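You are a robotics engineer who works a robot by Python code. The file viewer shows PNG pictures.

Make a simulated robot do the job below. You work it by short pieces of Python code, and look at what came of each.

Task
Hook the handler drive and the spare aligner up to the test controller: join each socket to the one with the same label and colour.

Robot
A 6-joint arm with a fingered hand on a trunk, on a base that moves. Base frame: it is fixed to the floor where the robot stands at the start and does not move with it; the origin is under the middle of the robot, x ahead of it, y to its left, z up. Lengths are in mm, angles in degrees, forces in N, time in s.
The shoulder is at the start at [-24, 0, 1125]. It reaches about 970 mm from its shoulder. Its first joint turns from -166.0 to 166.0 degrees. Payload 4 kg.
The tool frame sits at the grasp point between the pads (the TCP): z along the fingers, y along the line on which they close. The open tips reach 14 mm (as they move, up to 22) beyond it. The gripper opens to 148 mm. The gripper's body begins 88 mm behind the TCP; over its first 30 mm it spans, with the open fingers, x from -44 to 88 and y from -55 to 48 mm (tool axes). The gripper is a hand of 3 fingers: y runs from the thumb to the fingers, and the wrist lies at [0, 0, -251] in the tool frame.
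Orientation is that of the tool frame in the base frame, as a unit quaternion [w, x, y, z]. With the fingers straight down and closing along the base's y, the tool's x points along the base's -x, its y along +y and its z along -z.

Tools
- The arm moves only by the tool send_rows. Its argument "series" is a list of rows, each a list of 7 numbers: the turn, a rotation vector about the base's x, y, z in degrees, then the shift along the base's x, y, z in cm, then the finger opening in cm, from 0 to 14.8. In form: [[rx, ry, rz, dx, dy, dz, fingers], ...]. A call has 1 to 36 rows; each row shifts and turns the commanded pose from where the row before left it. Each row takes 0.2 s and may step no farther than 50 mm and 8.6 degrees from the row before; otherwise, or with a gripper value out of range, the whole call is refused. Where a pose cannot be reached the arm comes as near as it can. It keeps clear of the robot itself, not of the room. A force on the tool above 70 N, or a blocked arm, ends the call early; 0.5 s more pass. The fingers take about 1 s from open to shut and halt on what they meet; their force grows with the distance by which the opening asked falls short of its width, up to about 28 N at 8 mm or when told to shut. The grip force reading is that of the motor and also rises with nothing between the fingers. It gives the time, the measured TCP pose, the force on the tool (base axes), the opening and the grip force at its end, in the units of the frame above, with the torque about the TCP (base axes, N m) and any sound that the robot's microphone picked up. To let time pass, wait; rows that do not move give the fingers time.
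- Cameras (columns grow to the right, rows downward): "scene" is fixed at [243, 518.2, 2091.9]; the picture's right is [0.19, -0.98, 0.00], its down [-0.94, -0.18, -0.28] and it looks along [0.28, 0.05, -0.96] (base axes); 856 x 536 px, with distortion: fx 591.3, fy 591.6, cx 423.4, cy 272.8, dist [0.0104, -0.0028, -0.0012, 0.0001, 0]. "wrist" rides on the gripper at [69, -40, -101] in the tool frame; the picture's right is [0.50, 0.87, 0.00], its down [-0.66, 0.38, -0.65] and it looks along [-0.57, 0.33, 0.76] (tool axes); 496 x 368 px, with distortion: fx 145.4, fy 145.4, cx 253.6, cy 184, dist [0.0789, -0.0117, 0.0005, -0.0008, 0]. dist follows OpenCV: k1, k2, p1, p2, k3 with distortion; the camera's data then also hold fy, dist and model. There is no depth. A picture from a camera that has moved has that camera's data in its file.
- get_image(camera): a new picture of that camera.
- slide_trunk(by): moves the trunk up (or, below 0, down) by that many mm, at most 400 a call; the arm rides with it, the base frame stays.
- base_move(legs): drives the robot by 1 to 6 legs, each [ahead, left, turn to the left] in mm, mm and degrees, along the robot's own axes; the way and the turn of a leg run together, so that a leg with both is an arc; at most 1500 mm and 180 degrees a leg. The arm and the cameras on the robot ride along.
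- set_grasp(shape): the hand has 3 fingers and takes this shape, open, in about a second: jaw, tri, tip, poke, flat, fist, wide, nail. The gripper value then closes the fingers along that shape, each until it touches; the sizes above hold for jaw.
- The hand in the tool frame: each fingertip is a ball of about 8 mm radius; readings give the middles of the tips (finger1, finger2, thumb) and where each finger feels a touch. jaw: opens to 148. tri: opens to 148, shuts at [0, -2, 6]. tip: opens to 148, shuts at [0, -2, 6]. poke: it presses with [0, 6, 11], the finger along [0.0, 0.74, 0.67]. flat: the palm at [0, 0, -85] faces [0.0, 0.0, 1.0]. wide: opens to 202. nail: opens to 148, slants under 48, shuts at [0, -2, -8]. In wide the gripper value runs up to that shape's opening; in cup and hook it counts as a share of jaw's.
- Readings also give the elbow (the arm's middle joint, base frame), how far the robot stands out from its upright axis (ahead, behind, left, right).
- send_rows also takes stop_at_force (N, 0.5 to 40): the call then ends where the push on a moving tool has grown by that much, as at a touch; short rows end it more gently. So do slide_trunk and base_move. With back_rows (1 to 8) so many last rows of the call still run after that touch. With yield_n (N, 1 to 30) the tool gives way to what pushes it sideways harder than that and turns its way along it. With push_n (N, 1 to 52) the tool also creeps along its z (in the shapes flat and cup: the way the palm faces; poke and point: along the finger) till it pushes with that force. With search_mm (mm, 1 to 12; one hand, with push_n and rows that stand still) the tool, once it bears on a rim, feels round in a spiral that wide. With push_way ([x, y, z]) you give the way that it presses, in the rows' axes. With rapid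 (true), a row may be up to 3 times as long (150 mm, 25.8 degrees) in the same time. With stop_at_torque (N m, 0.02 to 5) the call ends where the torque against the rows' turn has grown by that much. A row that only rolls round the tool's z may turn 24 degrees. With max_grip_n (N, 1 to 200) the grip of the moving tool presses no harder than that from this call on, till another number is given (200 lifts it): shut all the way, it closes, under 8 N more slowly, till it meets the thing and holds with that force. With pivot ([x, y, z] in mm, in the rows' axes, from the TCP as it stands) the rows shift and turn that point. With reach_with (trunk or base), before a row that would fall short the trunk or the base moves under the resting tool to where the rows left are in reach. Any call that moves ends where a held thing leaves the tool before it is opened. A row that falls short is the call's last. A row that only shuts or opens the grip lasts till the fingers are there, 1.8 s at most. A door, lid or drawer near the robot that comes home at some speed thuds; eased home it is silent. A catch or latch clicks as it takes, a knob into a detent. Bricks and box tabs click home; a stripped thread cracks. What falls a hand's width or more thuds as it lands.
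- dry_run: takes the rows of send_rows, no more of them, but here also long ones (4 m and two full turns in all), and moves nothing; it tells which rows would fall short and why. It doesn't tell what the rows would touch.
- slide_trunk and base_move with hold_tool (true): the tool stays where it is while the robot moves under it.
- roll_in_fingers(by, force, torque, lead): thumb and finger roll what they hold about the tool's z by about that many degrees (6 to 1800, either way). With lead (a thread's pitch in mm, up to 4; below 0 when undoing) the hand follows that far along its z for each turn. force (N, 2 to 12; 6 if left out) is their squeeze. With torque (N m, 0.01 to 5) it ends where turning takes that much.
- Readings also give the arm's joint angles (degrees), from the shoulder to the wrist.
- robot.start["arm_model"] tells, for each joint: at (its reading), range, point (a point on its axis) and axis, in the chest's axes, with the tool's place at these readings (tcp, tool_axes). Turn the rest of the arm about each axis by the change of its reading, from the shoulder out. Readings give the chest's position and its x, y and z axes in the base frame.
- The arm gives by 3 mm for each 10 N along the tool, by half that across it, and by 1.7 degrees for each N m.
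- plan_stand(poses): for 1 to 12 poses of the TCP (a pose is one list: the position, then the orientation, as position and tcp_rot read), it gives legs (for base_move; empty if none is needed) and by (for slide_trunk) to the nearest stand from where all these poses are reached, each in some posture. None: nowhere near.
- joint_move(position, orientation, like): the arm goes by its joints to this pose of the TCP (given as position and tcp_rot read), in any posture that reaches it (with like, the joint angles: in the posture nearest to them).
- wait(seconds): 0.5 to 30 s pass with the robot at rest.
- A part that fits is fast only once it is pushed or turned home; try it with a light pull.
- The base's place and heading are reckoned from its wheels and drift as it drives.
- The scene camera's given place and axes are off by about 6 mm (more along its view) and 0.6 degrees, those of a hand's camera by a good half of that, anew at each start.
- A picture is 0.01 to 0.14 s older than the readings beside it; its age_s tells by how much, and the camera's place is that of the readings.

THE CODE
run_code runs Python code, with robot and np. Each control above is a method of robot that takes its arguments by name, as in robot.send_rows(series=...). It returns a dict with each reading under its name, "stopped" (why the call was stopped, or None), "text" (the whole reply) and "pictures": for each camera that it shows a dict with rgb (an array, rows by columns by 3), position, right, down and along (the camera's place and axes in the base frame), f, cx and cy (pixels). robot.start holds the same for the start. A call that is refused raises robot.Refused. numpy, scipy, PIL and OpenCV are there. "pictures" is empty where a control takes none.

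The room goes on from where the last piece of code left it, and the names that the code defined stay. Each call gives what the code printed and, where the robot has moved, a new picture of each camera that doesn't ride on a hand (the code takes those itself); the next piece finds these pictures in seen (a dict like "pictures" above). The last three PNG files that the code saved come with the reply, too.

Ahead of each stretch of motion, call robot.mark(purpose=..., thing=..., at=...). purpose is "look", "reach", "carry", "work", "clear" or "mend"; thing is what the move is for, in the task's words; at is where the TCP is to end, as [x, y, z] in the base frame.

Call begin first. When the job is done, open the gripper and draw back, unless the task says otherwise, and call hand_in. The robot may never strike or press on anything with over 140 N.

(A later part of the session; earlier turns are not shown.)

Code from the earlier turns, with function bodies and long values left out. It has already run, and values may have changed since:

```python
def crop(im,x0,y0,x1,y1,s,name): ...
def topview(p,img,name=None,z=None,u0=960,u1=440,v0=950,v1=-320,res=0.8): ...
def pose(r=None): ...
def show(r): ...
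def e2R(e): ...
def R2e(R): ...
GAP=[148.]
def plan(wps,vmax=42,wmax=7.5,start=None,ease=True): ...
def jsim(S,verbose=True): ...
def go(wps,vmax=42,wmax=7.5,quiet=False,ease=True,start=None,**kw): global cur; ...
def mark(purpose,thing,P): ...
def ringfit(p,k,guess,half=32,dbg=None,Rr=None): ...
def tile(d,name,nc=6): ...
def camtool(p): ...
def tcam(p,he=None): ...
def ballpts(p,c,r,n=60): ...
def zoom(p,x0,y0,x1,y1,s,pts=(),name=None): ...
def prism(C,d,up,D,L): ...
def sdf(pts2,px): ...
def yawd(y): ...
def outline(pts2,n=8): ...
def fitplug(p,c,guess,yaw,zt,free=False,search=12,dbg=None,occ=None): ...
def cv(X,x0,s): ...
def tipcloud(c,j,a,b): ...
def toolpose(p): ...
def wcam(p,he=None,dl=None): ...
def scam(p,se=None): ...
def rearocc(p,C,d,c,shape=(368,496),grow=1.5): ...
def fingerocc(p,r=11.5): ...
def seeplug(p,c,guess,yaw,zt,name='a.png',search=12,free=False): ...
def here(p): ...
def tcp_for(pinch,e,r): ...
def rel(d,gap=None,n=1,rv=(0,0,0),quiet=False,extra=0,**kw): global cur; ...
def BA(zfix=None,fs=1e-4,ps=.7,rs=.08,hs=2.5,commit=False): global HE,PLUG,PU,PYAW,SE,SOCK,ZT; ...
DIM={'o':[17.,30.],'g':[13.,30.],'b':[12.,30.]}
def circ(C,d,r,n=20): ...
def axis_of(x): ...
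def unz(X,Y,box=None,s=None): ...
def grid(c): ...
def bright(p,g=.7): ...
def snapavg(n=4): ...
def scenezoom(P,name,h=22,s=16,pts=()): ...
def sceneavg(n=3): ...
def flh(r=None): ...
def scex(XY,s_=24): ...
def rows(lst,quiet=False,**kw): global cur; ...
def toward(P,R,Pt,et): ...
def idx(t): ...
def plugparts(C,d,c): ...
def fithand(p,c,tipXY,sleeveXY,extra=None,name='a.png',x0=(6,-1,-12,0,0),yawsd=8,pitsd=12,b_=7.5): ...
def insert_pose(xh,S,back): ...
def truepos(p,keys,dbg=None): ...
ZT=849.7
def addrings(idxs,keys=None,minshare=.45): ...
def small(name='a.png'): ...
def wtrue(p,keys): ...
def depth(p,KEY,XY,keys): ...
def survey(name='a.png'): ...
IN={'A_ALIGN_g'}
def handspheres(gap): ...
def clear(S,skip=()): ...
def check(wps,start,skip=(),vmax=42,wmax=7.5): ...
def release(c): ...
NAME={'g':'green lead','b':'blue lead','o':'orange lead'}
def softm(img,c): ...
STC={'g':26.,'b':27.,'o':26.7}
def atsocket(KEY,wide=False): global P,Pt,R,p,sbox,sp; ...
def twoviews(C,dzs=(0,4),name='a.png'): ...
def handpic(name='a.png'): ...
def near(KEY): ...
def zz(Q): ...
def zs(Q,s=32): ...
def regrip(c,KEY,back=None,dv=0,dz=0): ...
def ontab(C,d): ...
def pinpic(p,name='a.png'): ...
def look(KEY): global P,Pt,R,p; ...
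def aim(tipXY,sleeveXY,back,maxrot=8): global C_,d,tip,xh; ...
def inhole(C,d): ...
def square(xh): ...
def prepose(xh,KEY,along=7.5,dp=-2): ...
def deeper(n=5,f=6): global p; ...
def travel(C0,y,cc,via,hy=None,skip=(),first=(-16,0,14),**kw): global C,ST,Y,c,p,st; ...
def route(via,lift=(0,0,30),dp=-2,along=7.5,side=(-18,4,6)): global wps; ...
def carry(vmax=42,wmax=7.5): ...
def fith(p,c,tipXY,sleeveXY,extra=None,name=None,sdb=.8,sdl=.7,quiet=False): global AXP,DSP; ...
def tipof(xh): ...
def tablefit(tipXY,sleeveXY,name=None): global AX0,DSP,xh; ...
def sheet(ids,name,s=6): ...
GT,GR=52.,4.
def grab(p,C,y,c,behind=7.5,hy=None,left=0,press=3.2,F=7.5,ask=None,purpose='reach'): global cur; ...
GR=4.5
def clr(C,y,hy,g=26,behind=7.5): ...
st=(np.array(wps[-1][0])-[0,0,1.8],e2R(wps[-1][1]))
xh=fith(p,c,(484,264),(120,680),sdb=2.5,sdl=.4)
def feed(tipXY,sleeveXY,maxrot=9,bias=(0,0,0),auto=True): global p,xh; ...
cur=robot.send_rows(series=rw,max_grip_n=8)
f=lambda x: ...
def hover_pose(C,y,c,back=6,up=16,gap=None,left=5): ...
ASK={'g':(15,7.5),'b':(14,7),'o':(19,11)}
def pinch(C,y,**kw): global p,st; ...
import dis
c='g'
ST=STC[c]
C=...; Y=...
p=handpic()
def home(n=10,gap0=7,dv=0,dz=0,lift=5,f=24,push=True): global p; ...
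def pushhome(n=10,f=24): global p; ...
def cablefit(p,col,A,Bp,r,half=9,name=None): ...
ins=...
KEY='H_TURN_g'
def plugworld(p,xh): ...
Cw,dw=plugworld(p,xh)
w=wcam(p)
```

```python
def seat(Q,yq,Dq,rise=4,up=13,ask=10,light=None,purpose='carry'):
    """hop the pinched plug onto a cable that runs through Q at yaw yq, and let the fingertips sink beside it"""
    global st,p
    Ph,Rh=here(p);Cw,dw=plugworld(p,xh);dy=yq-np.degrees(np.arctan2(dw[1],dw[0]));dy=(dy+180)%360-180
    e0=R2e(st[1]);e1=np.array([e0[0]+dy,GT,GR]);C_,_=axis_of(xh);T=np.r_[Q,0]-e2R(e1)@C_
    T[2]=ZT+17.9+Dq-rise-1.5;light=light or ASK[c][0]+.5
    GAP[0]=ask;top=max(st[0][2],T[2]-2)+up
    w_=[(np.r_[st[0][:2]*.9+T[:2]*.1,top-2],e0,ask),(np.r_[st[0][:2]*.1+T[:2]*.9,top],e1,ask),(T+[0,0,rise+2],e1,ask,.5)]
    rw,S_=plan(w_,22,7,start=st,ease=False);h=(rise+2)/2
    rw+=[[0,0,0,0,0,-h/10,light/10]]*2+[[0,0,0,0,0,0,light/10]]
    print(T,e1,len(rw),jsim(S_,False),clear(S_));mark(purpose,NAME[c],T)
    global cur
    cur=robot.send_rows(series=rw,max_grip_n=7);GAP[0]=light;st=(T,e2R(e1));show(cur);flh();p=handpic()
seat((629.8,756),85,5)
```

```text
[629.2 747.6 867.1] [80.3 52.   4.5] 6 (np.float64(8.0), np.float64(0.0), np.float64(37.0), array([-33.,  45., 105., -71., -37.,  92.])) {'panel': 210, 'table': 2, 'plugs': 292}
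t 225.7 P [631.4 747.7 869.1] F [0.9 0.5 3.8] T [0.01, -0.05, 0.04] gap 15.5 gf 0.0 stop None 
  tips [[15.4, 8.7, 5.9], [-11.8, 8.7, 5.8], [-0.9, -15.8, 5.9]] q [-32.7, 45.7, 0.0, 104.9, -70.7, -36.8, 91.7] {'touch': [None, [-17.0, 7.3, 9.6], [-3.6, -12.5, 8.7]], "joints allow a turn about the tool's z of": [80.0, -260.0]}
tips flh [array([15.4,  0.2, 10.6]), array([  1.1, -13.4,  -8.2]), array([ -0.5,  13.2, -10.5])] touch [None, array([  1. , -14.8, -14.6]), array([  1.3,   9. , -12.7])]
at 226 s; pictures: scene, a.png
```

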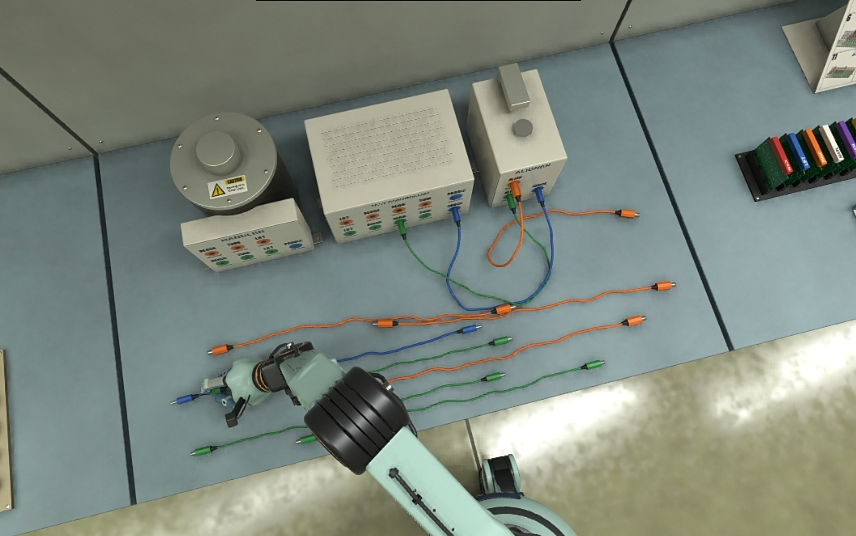

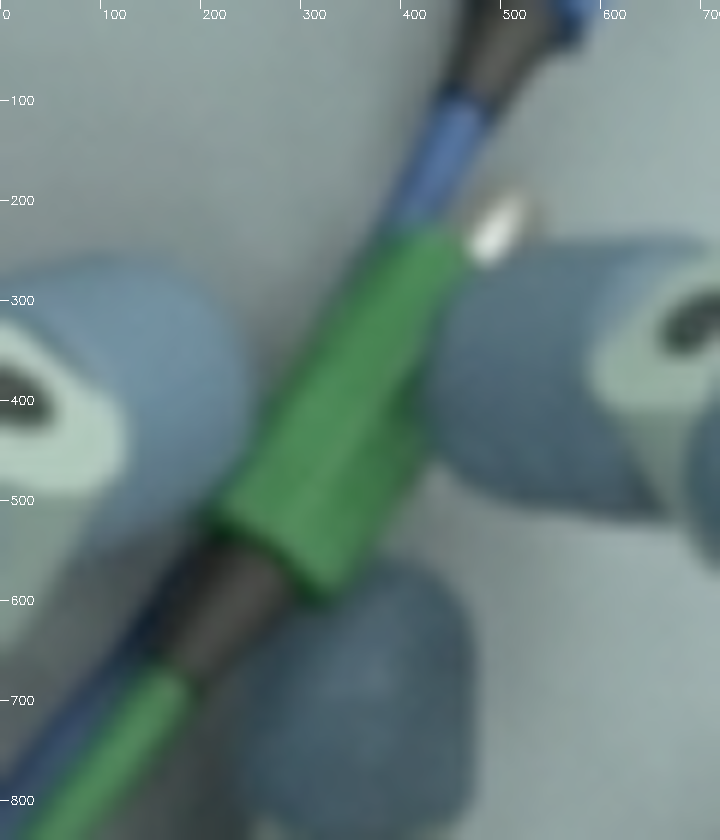

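```python
AX0=np.array([-.1,-7.]);xh=fith(p,c,(503,222),(170,680),name='b.png',sdb=1.5);print(plugworld(p,xh),here(p)[0])
w=wcam(p);print(cablefit(w,'b',(629,700),(629,790),2.5,half=12).round(1))
```

```text
centre [10.6  0.9 -5.9] yaw,pitch [5.  5.9] dSP 0.1 nose [32.6  2.8 -3.6] axis at pinch [-0.  -6.9] from rear 4.7 res [-0.   0.   0.  -0.   0.1  0.1  0.5  0.4  0.1]
(array([631.4, 758.6, 862.9]), array([0.1, 1. , 0.1])) [630.9 748.1 868.9]
[[625.1 710.    1.5]
 [626.  715.    2.1]
 [626.3 720.    2.3]
 [627.3 725.    2.3]
 [628.  730.    2.2]
 [628.8 735.    1.5]
 [631.9 785.    4. ]
 [632.4 790.    5.9]]
at 226 s; pictures: b.png
```

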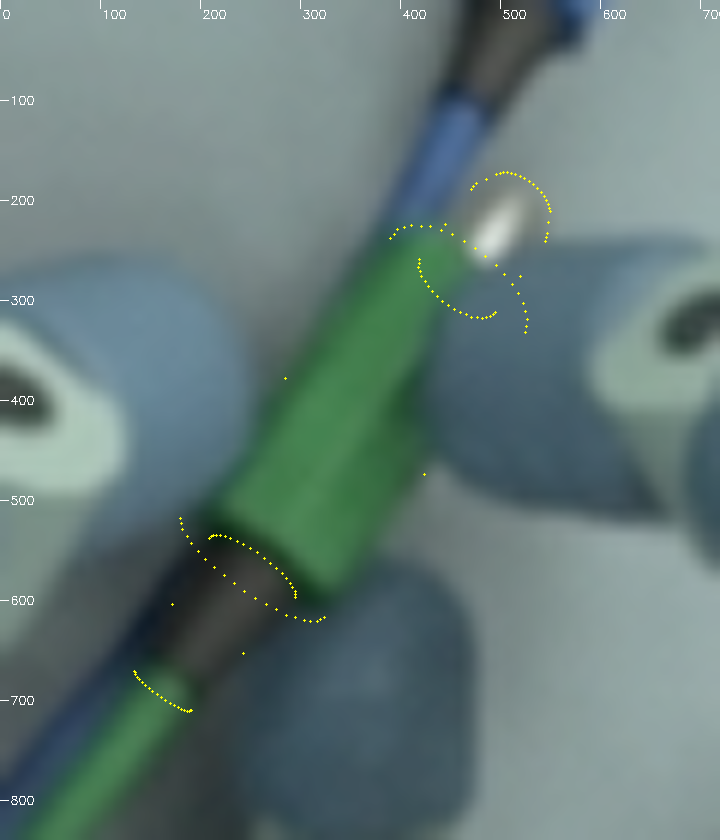

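```python
st=(np.array([630.8,749.5,867.1]),st[1])
mark('carry',NAME[c],SOCK[KEY]+[-38,5,14])
rows([([1.6,1.9,0],15.5),([0,0,0],9.5)],max_grip_n=8)
xh=np.array([9.3,.3,-7.3,3,3.]);DSP=0
route([(735,690,925,42)],lift=(2,-2,28),dp=-3)
if True: carry()
```

```text
t 226.8 P [632.3 750.4 869.3] F [ 1.  -1.4  3.4] T [0.01, -0.0, -0.05] gap 14.6 gf 8.2 stop None 
  tips [[10.3, 5.8, 5.0], [-11.5, 8.6, 4.3], [0.2, -14.1, 5.4]] q [-32.8, 45.8, 0.0, 104.5, -70.9, -36.7, 92.2] {'touch': [[7.4, 5.7, 11.4], [-9.6, 3.2, 5.0], [-3.2, -9.1, 5.0]], "joints allow a turn about the tool's z of": [80.0, -260.0]}
tips flh [array([11.1,  0.1,  6.4]), array([  0. , -13.2,  -7.1]), array([ 0.2, 12.3, -8.7])] touch [array([14.7, -1.2,  0.5]), array([-0. , -7.6, -8.4]), array([-0.4,  6.3, -8.9])]
[845.  639.5 911.8] [-3. 53.  0.]
16 rows; joint step,err,min q5,q 18.0 0.0 28.0 [-39.  49.  86.  79. -37.   8.] {'panel': 16, 'table': 10, 'plugs': 279}
t 230.4 P [847.8 640.3 910. ] F [ 0.5 -0.3 -0.2] T [0.01, 0.04, 0.0] gap 15.7 gf 6.0 stop None 
  tips [[8.7, 6.1, 4.1], [-10.0, 8.7, 4.5], [-0.2, -14.9, 4.0]] q [-39.1, 49.7, 0.0, 85.3, 79.6, -36.4, 7.3] {'touch': [[3.6, 3.1, 7.9], [-8.7, 2.9, 4.9], [-3.2, -10.0, 5.1]], "joints allow a turn about the tool's z of": [160.0, -180.0]}
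tips flh [array([ 9.6, -0.9,  6. ]), array([  1. , -12.5,  -6.2]), array([-1.4, 12.8, -8.5])] touch [array([ 9.1, -0.9, -1. ]), array([ 0.3, -6.9, -7.8]), array([-0.6,  7.1, -9.3])]
true [846.2 638.5 910.1] [-0.6 -1.6  0.5] ['H_TURN_g'] [0.1 0.2]
at 231 s; pictures: scene, a.png
```

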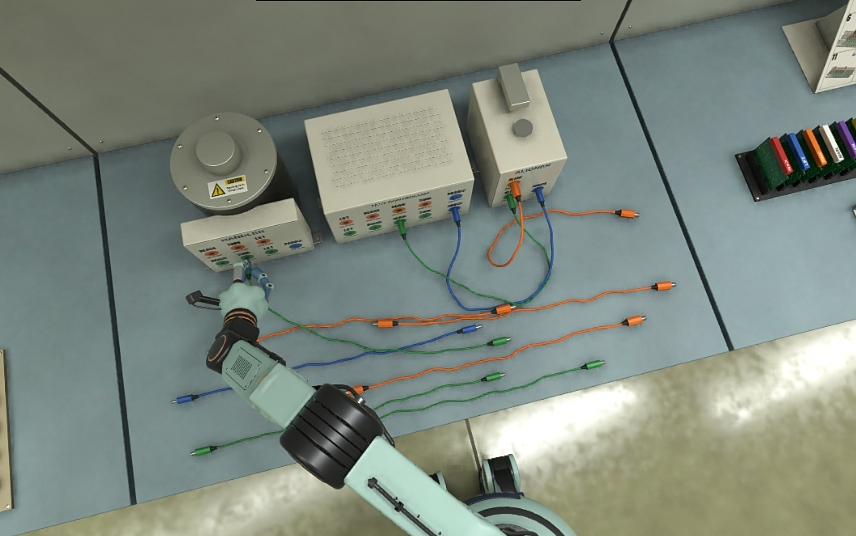

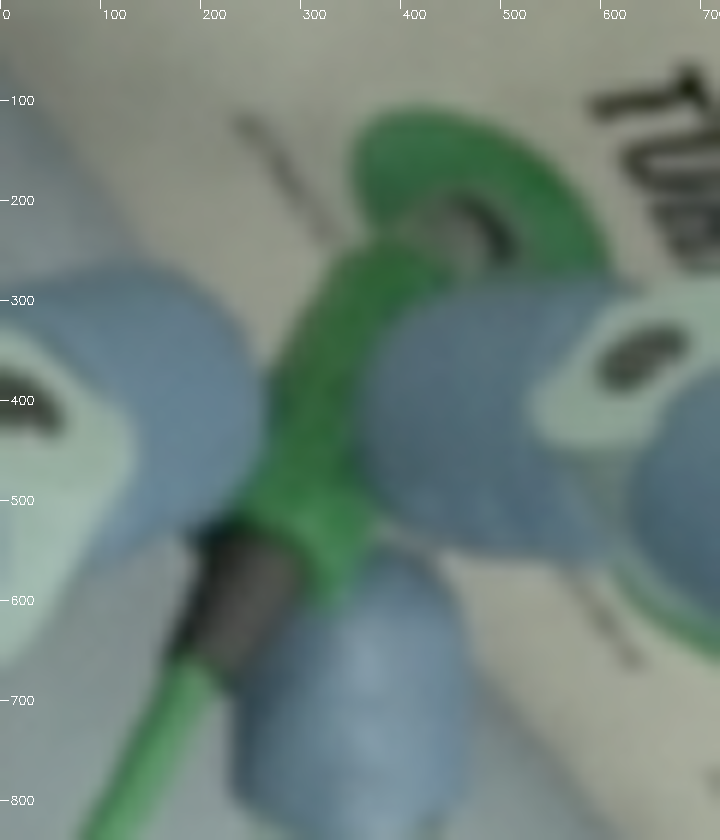

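```python
AX0=np.array([0,-8.6]);feed((447,243),(197,672))
```

```text
centre [11.7 -0.2 -9.5] yaw,pitch [ 2.4 -7.1] dSP -0.0 nose [ 33.6   0.7 -12.2] axis at pinch [-0.7 -8.1] from rear 3.6 res [-0.1 -0.1 -0.3 -0.2 -0.9  0.6  0.2 -0.5 -0. ]
tip-S [-1.   1.4 -1.4] dir [0.99, -0.01, -0.13] move [-2.2 -0.6 -1.5] [ 0.  -7.2  0.6]
t 232.1 P [848.4 636.6 907.5] F [-2.   0.   0.2] T [0.0, 0.05, 0.03] gap 15.9 gf 8.3 stop None 
  tips [[9.9, 5.9, 4.5], [-10.5, 6.5, 5.6], [-0.2, -14.9, 4.0]] q [-39.5, 51.5, 0.0, 88.2, 65.8, -42.5, 21.0] {'touch': [[3.9, 3.3, 8.2], [-8.9, 2.9, 4.9], [-2.0, -9.7, 5.0]], "joints allow a turn about the tool's z of": [150.0, -190.0]}
tips flh [array([10.5, -0.2,  6.5]), array([  1. , -10.9,  -8. ]), array([-1.4, 12.8, -8.5])] touch [array([ 9.6, -0.9, -0.9]), array([ 0.1, -7. , -7.9]), array([ 0. ,  7.4, -8.3])]
at 232 s; pictures: scene, a.png
```

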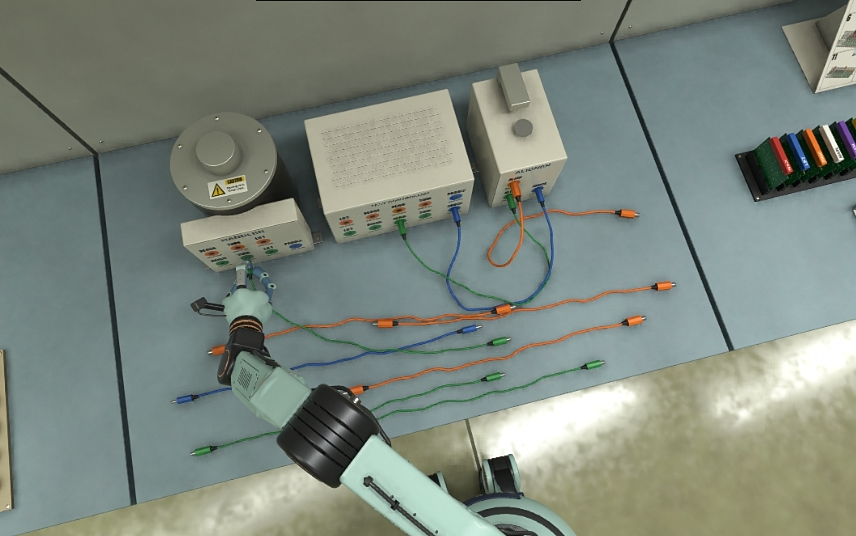

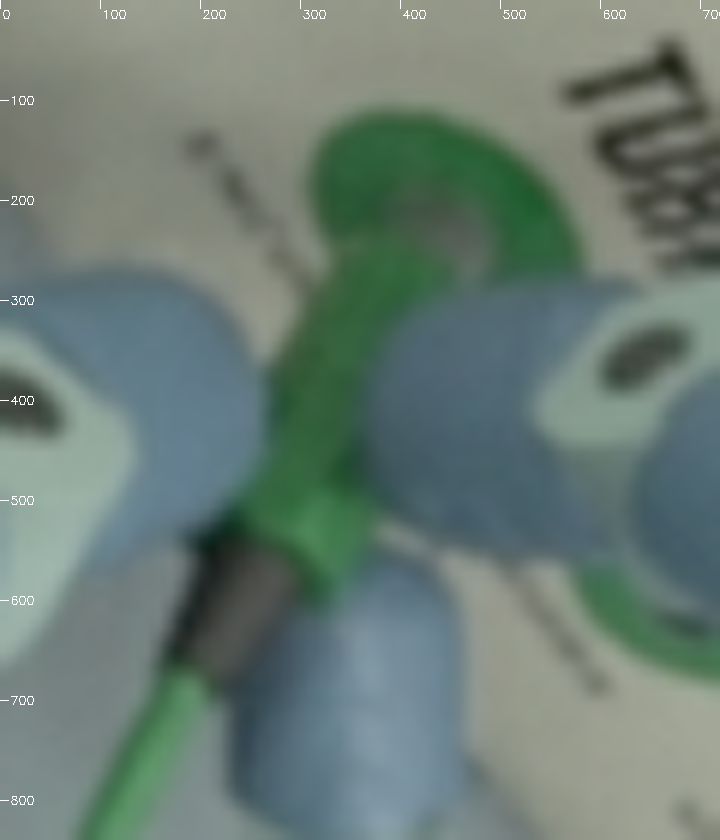

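```python
print(depth(p,KEY,(193,674),[KEY]))
rows([([2,0,0],GAP[0])]*4,max_grip_n=12);p=handpic()
```

```text
(np.float64(7.7), array([-0.4,  0.3]))
t 233.3 P [852.3 638.6 909.4] F [-7.4 -0.4  1.5] T [0.01, -0.02, 0.03] gap 15.1 gf 11.5 stop None 
  tips [[7.8, 4.5, 3.7], [-10.5, 6.5, 5.6], [-0.2, -14.9, 4.0]] q [-39.3, 51.7, 0.0, 87.3, 66.2, -42.1, 20.2] {'touch': [[4.4, 3.0, 10.1], [-8.8, 2.2, 4.8], [-2.1, -10.4, 4.5]], "joints allow a turn about the tool's z of": [150.0, -190.0]}
tips flh [array([8.4, 0. , 5. ]), array([  1. , -10.9,  -8. ]), array([-1.4, 12.8, -8.5])] touch [array([11.3, -0.4, -1.8]), array([-0.1, -6.3, -8.1]), array([-0.6,  8. , -8.3])]
at 233 s; pictures: scene, a.png
```

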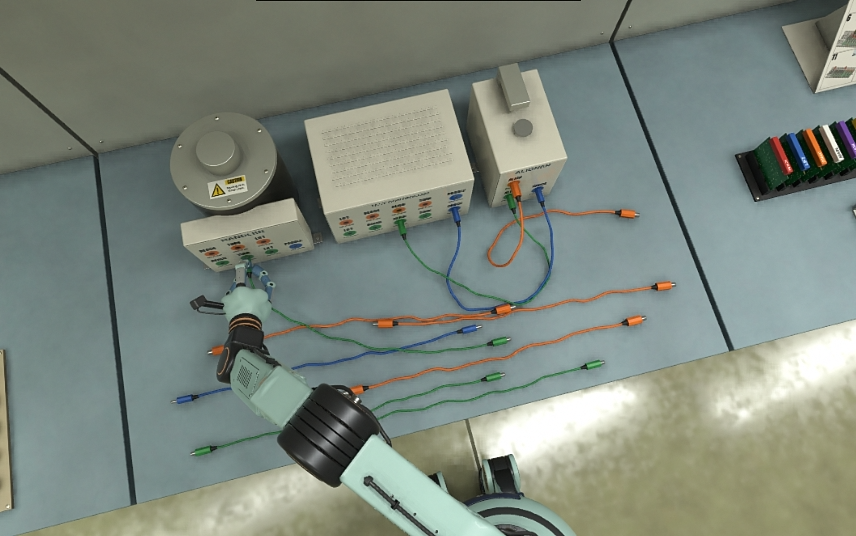

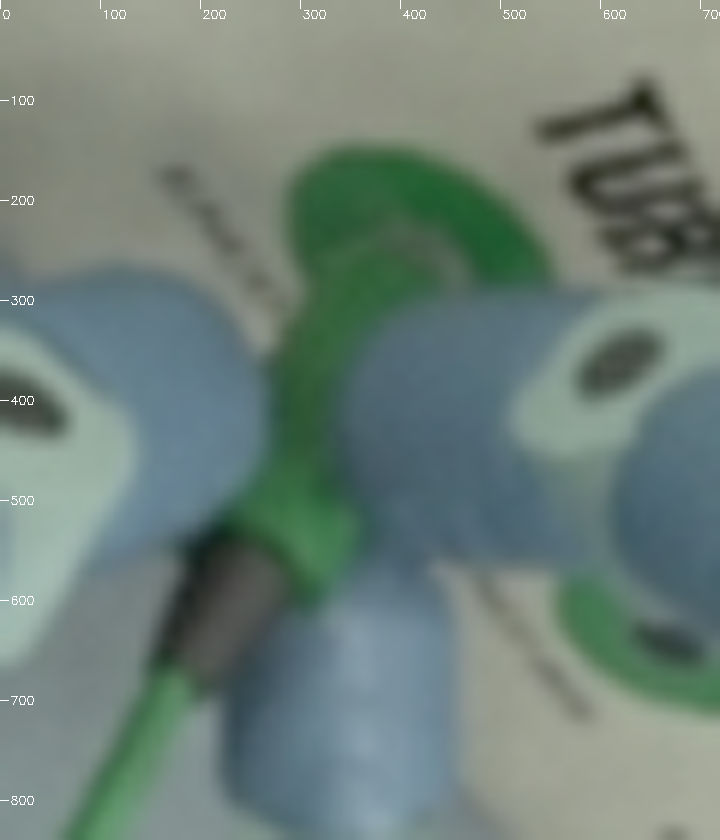

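```python
print(depth(p,KEY,(183,676),[KEY]))
rows([([2,0,0],5)]*6,max_grip_n=20,stop_at_force=17);p=handpic()
print(cur.get('heard'))
```

```text
(np.float64(4.4), array([-0.2,  0.1]))
t 235.0 P [865.6 638.6 911.8] F [-5.9  2.6  8.7] T [0.02, 0.01, -0.01] gap 13.5 gf 17.6 stop None 
  tips [[0.9, 0.7, -0.4], [-4.7, 8.9, 2.6], [0.8, -9.7, 2.9]] q [-38.5, 52.4, 0.0, 84.7, 67.0, -40.9, 18.2] {"joints allow a turn about the tool's z of": [150.0, -190.0], 'heard': 'snap'}
tips flh [array([ 0.4, -0.2,  1.1]), array([  2.3, -10.1,  -1.3]), array([-0.2,  8.8, -5.1])] touch []
snap
at 235 s; pictures: scene, a.png
```

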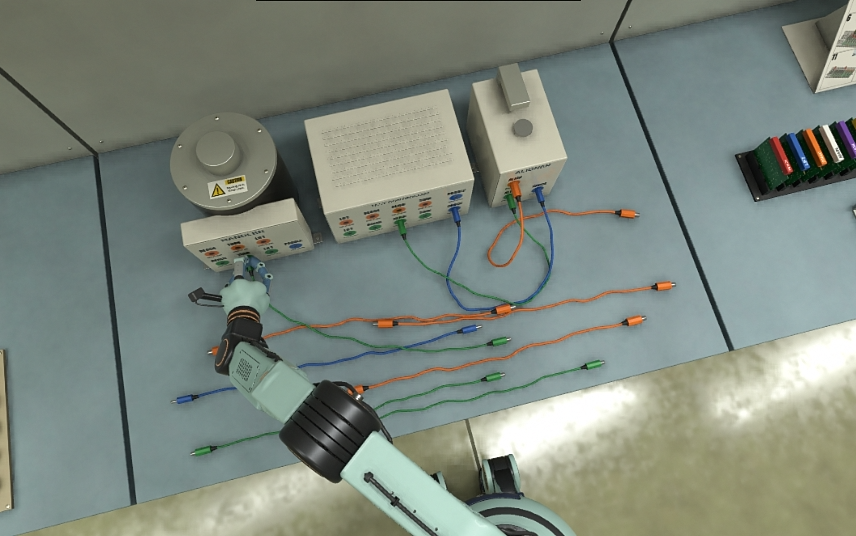

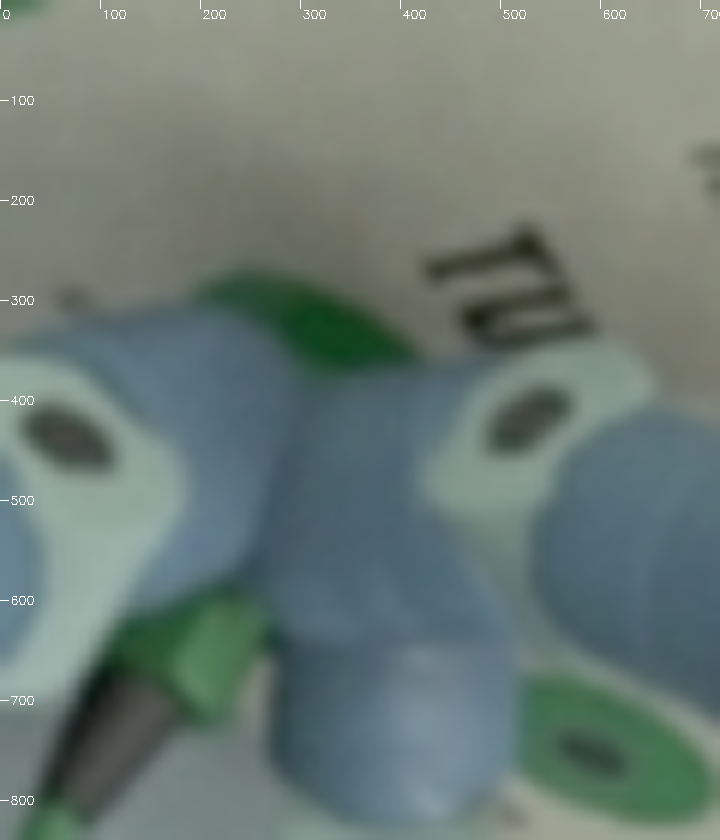

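```python
IN.add(KEY);print(depth(p,KEY,(57,808),[KEY,'H_LIFT_g']))
s=survey('a.png');sc=scam(s)
print(fitplug(sc,'g',(590,160),-90,ZT))
topview(sc,s['rgb'],'b.png',z=ZT+4,u0=720,u1=470,v0=420,v1=40,res=.3)
print(cablefit(sc,'o',(562,100),(562,260),2.7,half=12).round(1))
```

```text
(np.float64(2.8), array([ 0.7, -0.5]))
(array([589.7, 164.2, 856.2]), np.float64(-91.08592075320773), array([], dtype=float64), np.float64(0.10600612929996542))
[[566.7 100.    6. ]
 [566.4 105.    5.8]
 [565.7 110.    6. ]
 [565.1 115.    6.3]
 [564.5 120.    6.9]
 [563.5 125.    6.4]
 [562.3 130.    6.2]
 [560.7 135.    6.5]
 [558.8 140.    6.5]
 [556.8 145.    6.2]
 [555.4 150.    5.9]
 [554.7 155.    6. ]
 [554.3 160.    5.5]
 [554.6 165.    5.9]
 [554.9 170.    6.1]
 [555.7 175.    5.8]
 [556.9 180.    5.9]
 [557.8 185.    6.1]
 [558.4 190.    6.1]
 [558.8 195.    6.2]
 [559.2 200.    6.3]
 [559.1 205.    6.1]
 [559.3 210.    6.1]
 [558.9 215.    6. ]
 [559.  220.    5.7]
 [559.2 225.    5.8]
 [559.2 230.    6.1]
 [559.4 235.    6.1]
 [559.3 240.    6.2]
 [558.8 245.    6.3]
 [558.5 250.    6.2]
 [558.  255.    5.7]
 [557.8 260.    5.9]]
at 236 s; pictures: a.png, b.png
```

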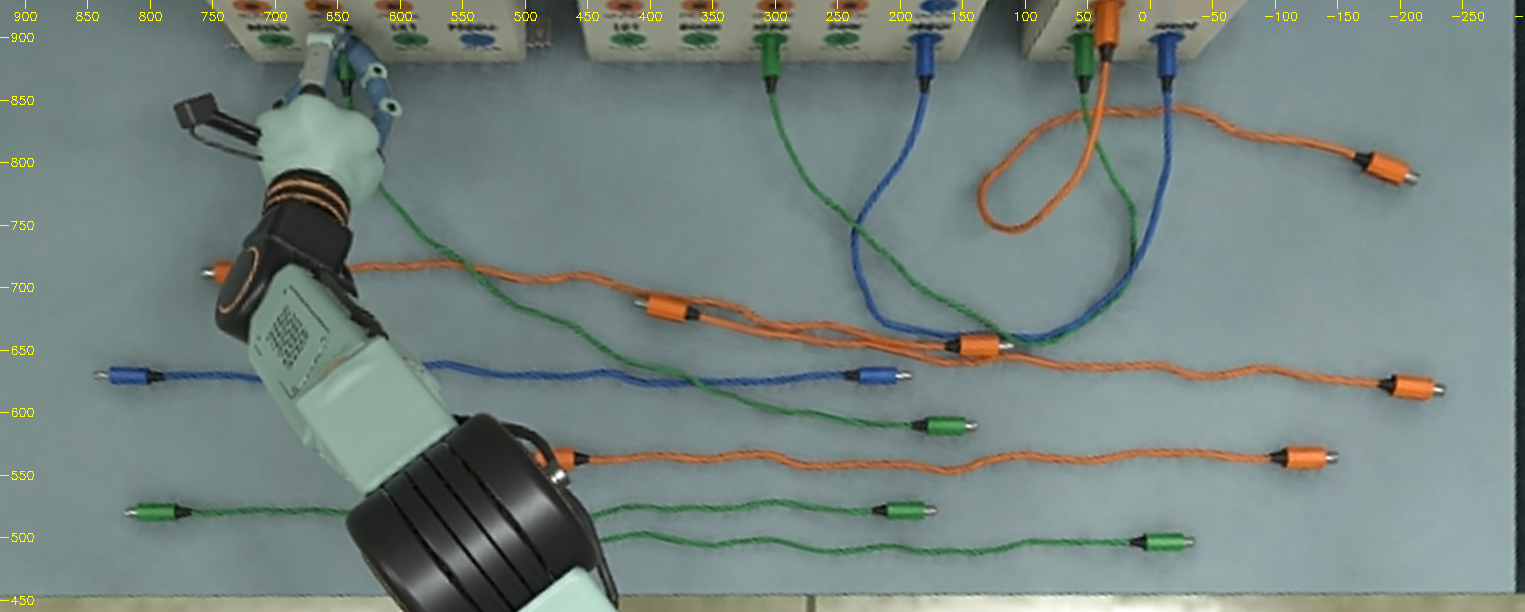

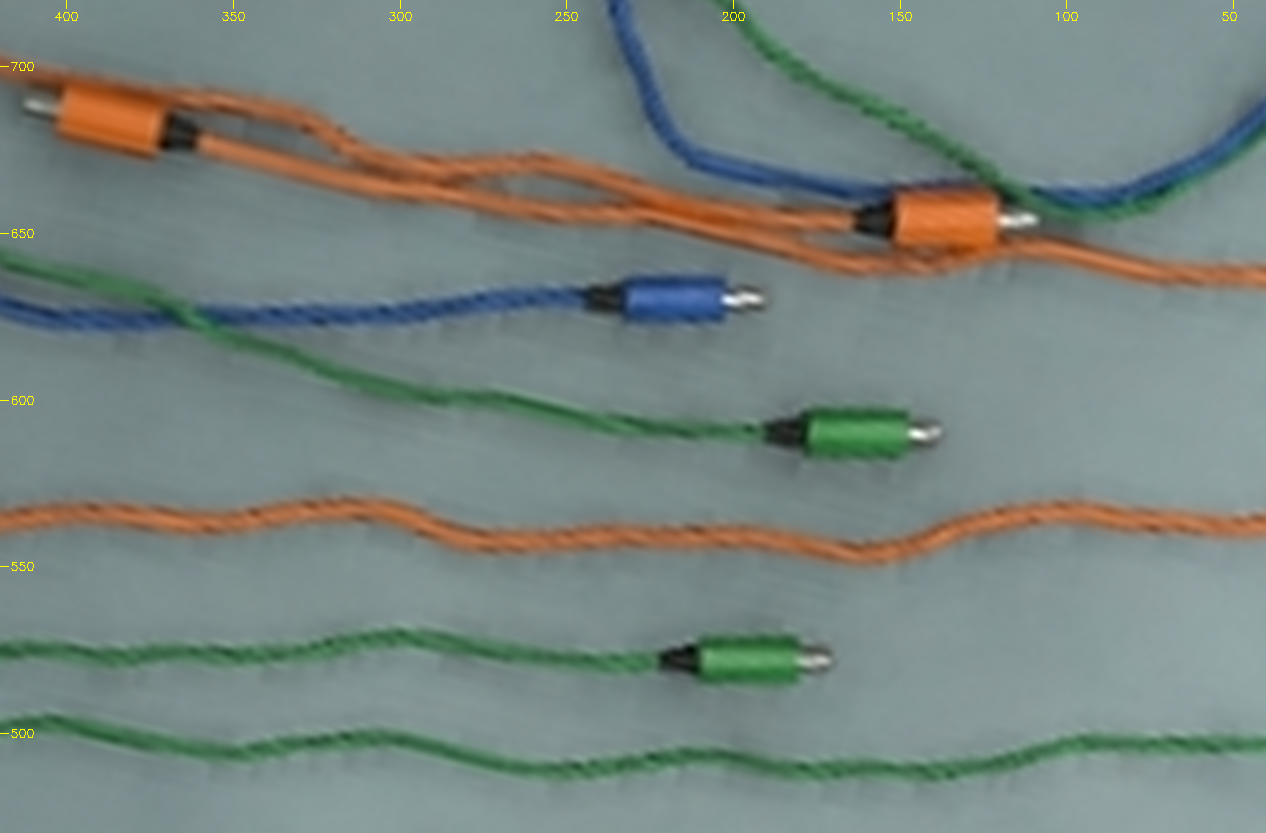

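```python
GT=41
travel((589.7,164.2),-91,'g',[(760,540,965,-22,55),(630,290,950,-72,48)],hy=-95,first=(-18,0,14))
```

```text
16 rows; joint step,err,min q5,q 9.0 0.0 37.0 [ -8.  31. 126. 114. -47.  45.] {'panel': 3, 'table': 17, 'plugs': 163}
NOT MOVED
at 236 s; pictures: none, as the robot has not moved
```

```python
def fly(C0,y,cc,via,hy=None,skip=(),first=None,start=None,**kw):
    """from free air (or with a gentle first step) to the hover pose over the next plug"""
    global c,ST,p,C,Y,st
    P0,R0=start or pose();Ph,eh,gh=hover_pose(C0,y if hy is None else hy,cc,**{**dict(up=18,left=3),**kw});e0=R2e(R0)
    wps=([] if first is None else [(P0+first,(e0[0],55,0),DIM[c][0]+10)])+[(np.array(v[:3],float),(v[3],v[4] if len(v)>4 else 53,1.5),gh) for v in via]+[(Ph,eh,gh,.8)]
    j,cl=check(wps,(P0,R0),skip=(KEY,)+tuple(skip))
    if j[0]>26 or j[1]>1 or cl['panel']<2 or cl['plugs']<2: print('NOT MOVED');return
    c=cc;ST=STC[c];mark('reach',NAME[c],Ph);go(wps,start=(P0,R0))
    p=snapavg();C,Y=seeplug(p,c,C0,y,ZT,name='b.png');crop(p['rgb'],0,0,496,368,2,'w.png')
mark('clear',NAME[c],pose()[0]+[-9,0,10])
rows([([-2,0,5],9),([-6,0,4],13)],max_grip_n=6)
fly((589.7,164.2),-91,'g',[(760,540,965,-22,55),(630,290,950,-72,48)],hy=-95,first=(-18,0,10),gap=26)
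```

```text
t 236.7 P [860.1 636.9 915.7] F [-0.  -0.3  1.4] T [-0.01, -0.02, -0.01] gap 13.0 gf 0.0 stop None 
  tips [[10.7, 5.2, 5.7], [-9.8, 6.9, 5.2], [0.5, -13.0, 4.7]] q [-38.9, 51.4, 0.0, 86.2, 67.2, -41.4, 18.5] {"joints allow a turn about the tool's z of": [150.0, -190.0]}
tips flh [array([11.7,  0.8,  6. ]), array([  1.1, -10.9,  -7.2]), array([ 0.1, 11.5, -7.7])] touch []
16 rows; joint step,err,min q5,q 8.0 0.0 38.0 [ -8.  30. 126. 114. -47.  44.] {'panel': 8, 'table': 17, 'plugs': 163}
t 240.3 P [591.6 177.1 889.1] F [ 0.1 -0.  -1.2] T [-0.02, -0.01, 0.02] gap 25.9 gf 0.1 stop None 
  tips [[18.6, 9.3, 6.6], [-18.5, 9.8, 6.1], [-0.2, -20.7, 5.7]] q [-8.4, 30.0, 0.0, 126.0, 114.4, -47.1, 44.5] {"joints allow a turn about the tool's z of": [120.0, -210.0]}
plug [590.1 166.9 856.2] -92.3 [] 0.1
at 240 s; pictures: scene, b.png, w.png
```

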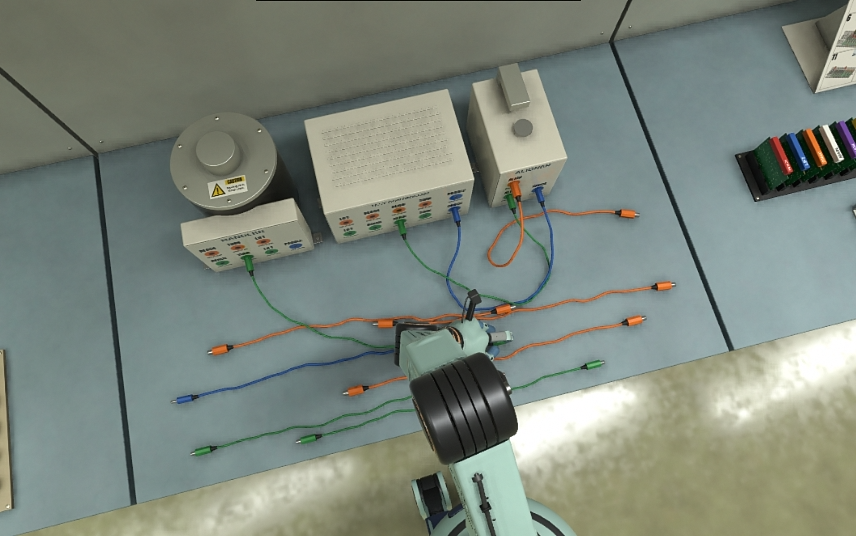

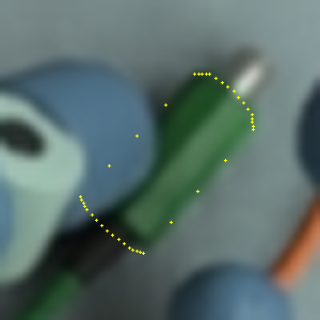

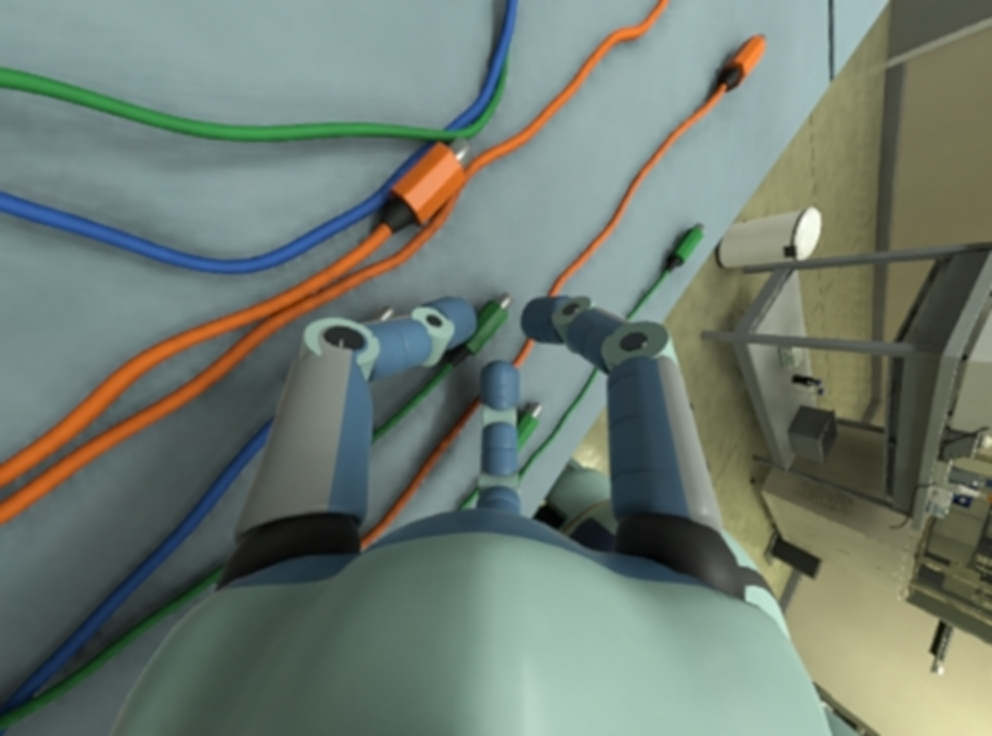

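```python
w=wcam(p)
o=topview(w,w['rgb'],'a.png',z=ZT+3,u0=780,u1=510,v0=400,v1=90,res=.3)
print(cablefit(w,'o',(562,140),(562,220),3,half=12).round(1)[::2])
```

```text
[[556.1 145.    3.4]
 [555.9 155.    6.2]
 [555.3 165.    4.9]
 [560.8 205.    5.5]
 [560.5 215.    5.8]]
at 240 s; pictures: a.png
```

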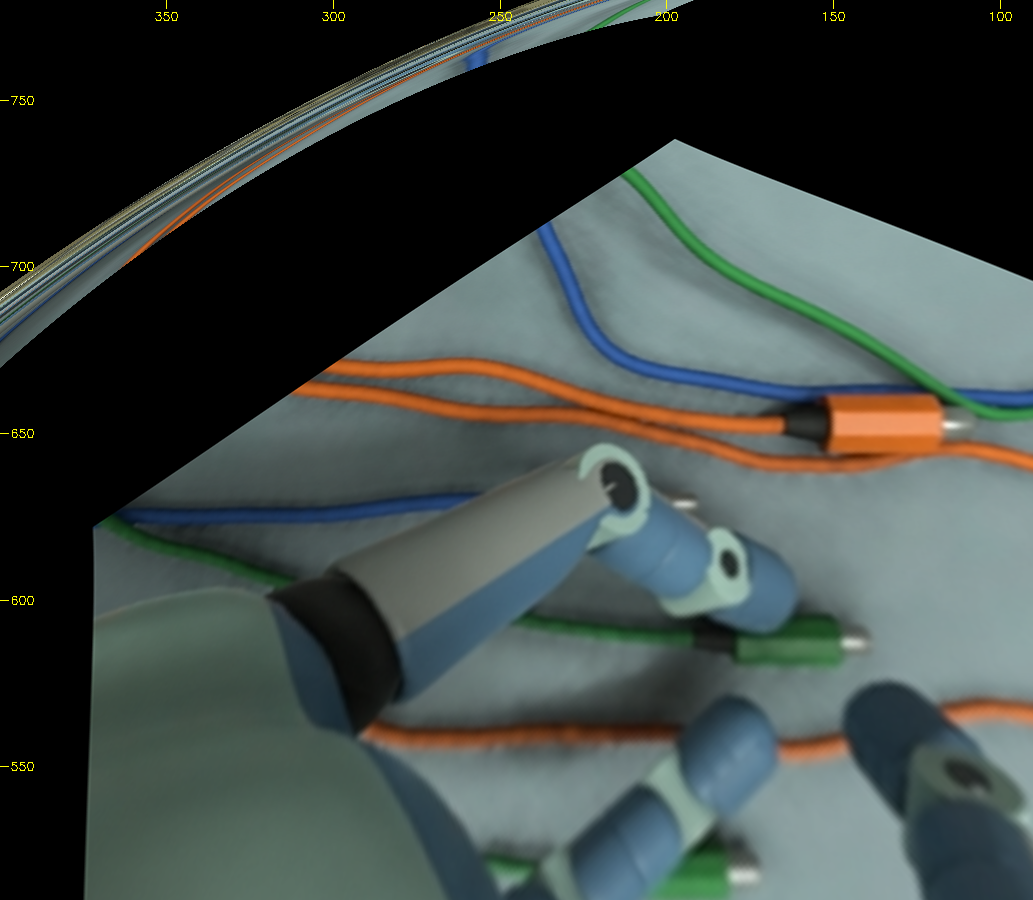

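```python
KEY='C_TURN_g';GAP[0]=22
pinch(np.array([590.1,165.6,856.2]),-92,hy=-96,ask=15.5,press=2.7,F=6)
```

```text
t 241.8 P [590.6 171.5 867. ] F [0.8 1.6 7.4] T [-0.04, -0.01, 0.0] gap 20.0 gf 6.2 stop None 
  tips [[9.7, 6.5, 2.8], [-11.8, 8.7, 3.0], [0.3, -14.9, 4.2]] q [-7.5, 33.7, 0.0, 125.0, 112.2, -45.7, 48.4] {'touch': [[7.2, 5.3, 12.1], [-9.9, 2.7, 4.8], [-2.9, -10.6, 8.3]], "joints allow a turn about the tool's z of": [120.0, -220.0]}
tips flh [array([ 9.2, -0.8,  7.6]), array([ -1.1, -13.4,  -6.5]), array([-1. , 13.1, -8.3])] touch [array([15. , -1. , -0.2]), array([-0.5, -7.3, -8.7]), array([  1.9,   7.7, -11.2])]
at 242 s; pictures: scene, a.png
```

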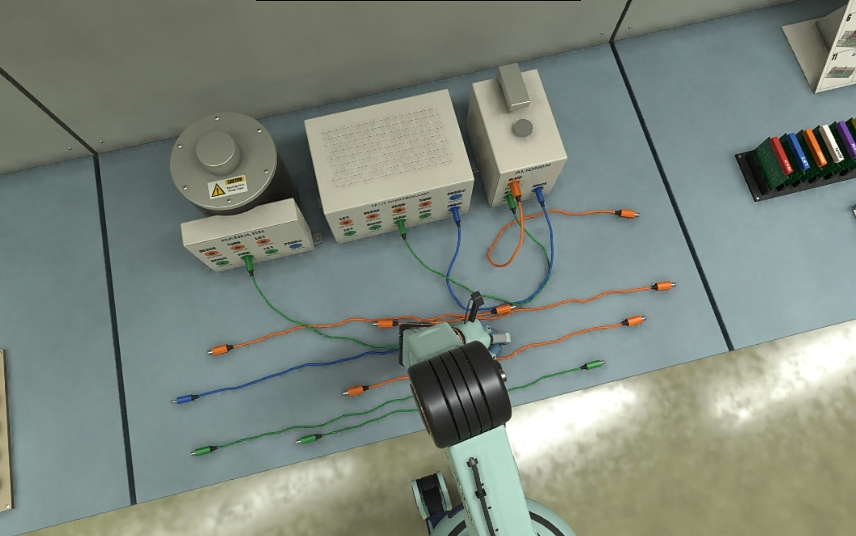

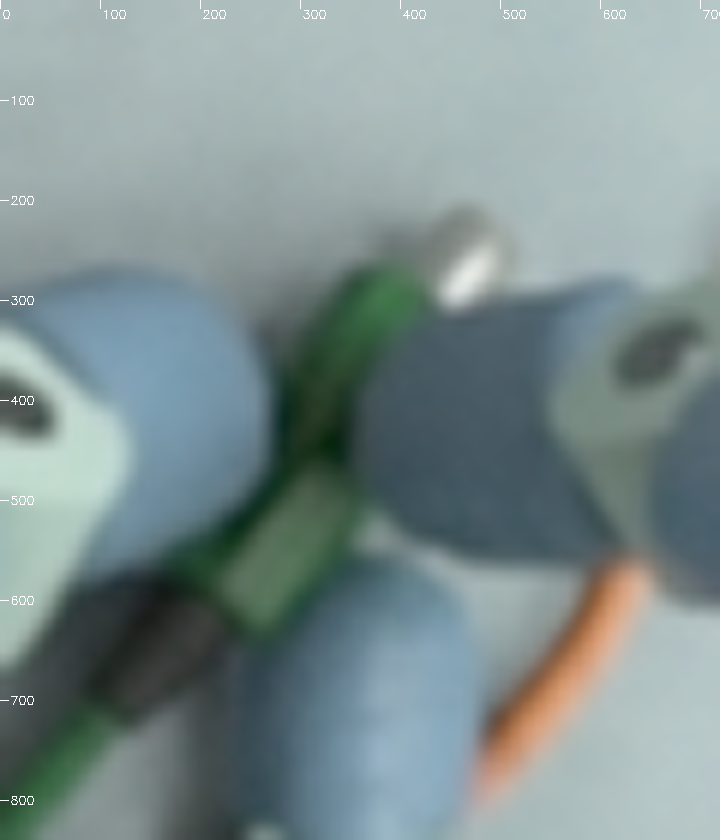

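```python
tablefit((467,252),(107,716),'b.png');print(plugworld(p,xh),here(p)[0],st[0],R2e(here(p)[1]))
Ph,Rh=here(p);print([(Ph+Rh@np.array(t)).round(1) for t in cur['fingertips']])
```

```text
centre [ 6.7  0.3 -9.5] yaw,pitch [ 6.8 11.4] dSP 0.2 nose [28.8  2.9 -5. ] axis at pinch [ -0.5 -10.8] from rear 8.6 res [-0.   0.   0.  -0.   0.  -0.2  0.7  0.8  0.1  0.1 -0.1]
(array([591.4, 166.4, 855.4]), array([ 0., -1., -0.])) [590.7 171.  866.8] [589.4 171.4 865.2] [-96.3  40.9   4.8]
[array([588.3, 160.6, 872.2]), array([578.2, 174.9, 859.6]), array([604.6, 172.2, 860. ])]
at 242 s; pictures: b.png
```

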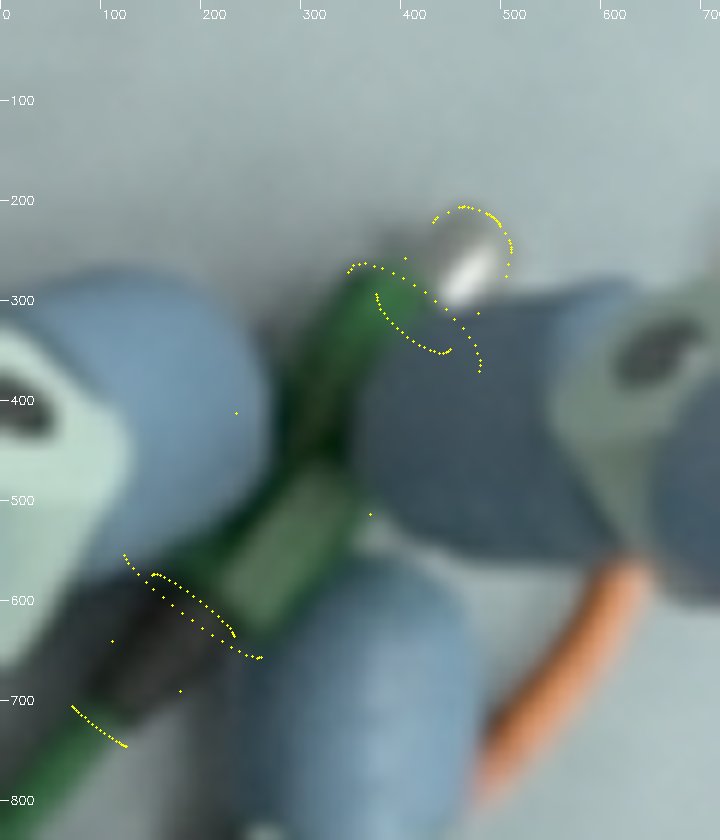

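```python
def seat(Q,yq,Dq,rise=4,up=13,ask=10,light=None,purpose='carry',vmax=44,F=5.5,tilt=None,dry=False,via=()):
    """hop the pinched plug onto a cable that runs through Q at yaw yq, and let the fingertips sink beside it"""
    global st,p,cur
    Ph,Rh=here(p);Cw,dw=plugworld(p,xh);dy=yq-np.degrees(np.arctan2(dw[1],dw[0]));dy=(dy+180)%360-180
    e0=R2e(st[1]);e1=np.array([e0[0]+dy,tilt or GT,GR]);C_,_=axis_of(xh);T=np.r_[Q,0]-e2R(e1)@C_
    T[2]=ZT+17.9+Dq-rise-1.5;light=light or ASK[c][0]+.5
    g0=GAP[0];GAP[0]=ask;top=max(st[0][2],T[2]-2)+up;D_=T[:2]-st[0][:2];L=np.linalg.norm(D_);k=min(.15,10/L)
    w_=[(np.r_[st[0][:2]+k*D_*.6,top-up*.25],e0+(e1-e0)*.1,ask,.45)]+[(np.array(v[:3],float),(v[3],e1[1],GR),ask) for v in via]+[(np.r_[T[:2]-k*D_,top-up*.15],e1+(e0-e1)*.05,ask),(T+[0,0,rise+2],e1,ask,.35)]
    rw,S_=plan(w_,vmax,8.2,start=st,ease=False);h=(rise+2)/2
    rw+=[[0,0,0,0,0,-h/10,ask/10],[0,0,0,0,0,-h/10,light/10],[0,0,0,0,0,0,light/10]]
    print(T,e1,len(rw),jsim(S_,False),clear(S_))
    if dry: GAP[0]=g0;print(S_.round(0));return
    mark(purpose,NAME[c],T)
    cur=robot.send_rows(series=rw,max_grip_n=F);GAP[0]=light;st=(T,e2R(e1));show(cur);flh();p=handpic()
seat((665.8,295),-94,5.3,up=25,tilt=45,dry=True)
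```

```text
[665.6 300.4 867.4] [-100.4   45.     4.5] 9 (np.float64(9.0), np.float64(0.0), np.float64(47.0), array([-21.,  44.,  99., 133., -65.,  39.])) {'panel': 126, 'table': 5, 'plugs': 108}
[[ 589.  171.  865.  -96.   41.    4.   10.]
 [ 592.  175.  883.  -96.   41.    4.   10.]
 [ 603.  194.  885.  -97.   42.    4.   10.]
 [ 627.  235.  886.  -98.   43.    4.   10.]
 [ 651.  275.  887. -100.   44.    4.   10.]
 [ 662.  294.  886. -100.   45.    4.   10.]
 [ 666.  300.  873. -100.   45.    4.   10.]]
at 242 s; pictures: none, as the robot has not moved
```

```python
seat((665.8,295),-94,5.3,up=25,tilt=45)
crop(p['rgb'],0,0,496,368,2,'w.png')
```

```text
[665.6 300.4 867.4] [-100.4   45.     4.5] 9 (np.float64(9.0), np.float64(0.0), np.float64(47.0), array([-21.,  44.,  99., 133., -65.,  39.])) {'panel': 126, 'table': 5, 'plugs': 108}
t 244.1 P [667.4 298.8 867.6] F [-2.1 -0.3  4.5] T [-0.05, 0.03, 0.01] gap 16.6 gf 5.1 stop None 
  tips [[12.2, 6.9, 5.0], [-11.1, 9.0, 5.4], [-0.4, -13.8, 5.3]] q [-21.3, 44.8, 0.0, 98.5, 133.0, -64.8, 39.1] {'touch': [[10.0, 6.1, 12.9], [-8.3, 4.1, 5.3], [-2.5, -9.0, 4.6]], "joints allow a turn about the tool's z of": [130.0, -210.0]}
tips flh [array([12.4,  0.1,  8.2]), array([  1.2, -13.3,  -7.3]), array([-0.1, 11.8, -9. ])] touch [array([17.3, -0.3,  1.6]), array([ 1.1, -7.7, -7.3]), array([-0.3,  6.5, -8.1])]
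at 244 s; pictures: scene, a.png, w.png
```

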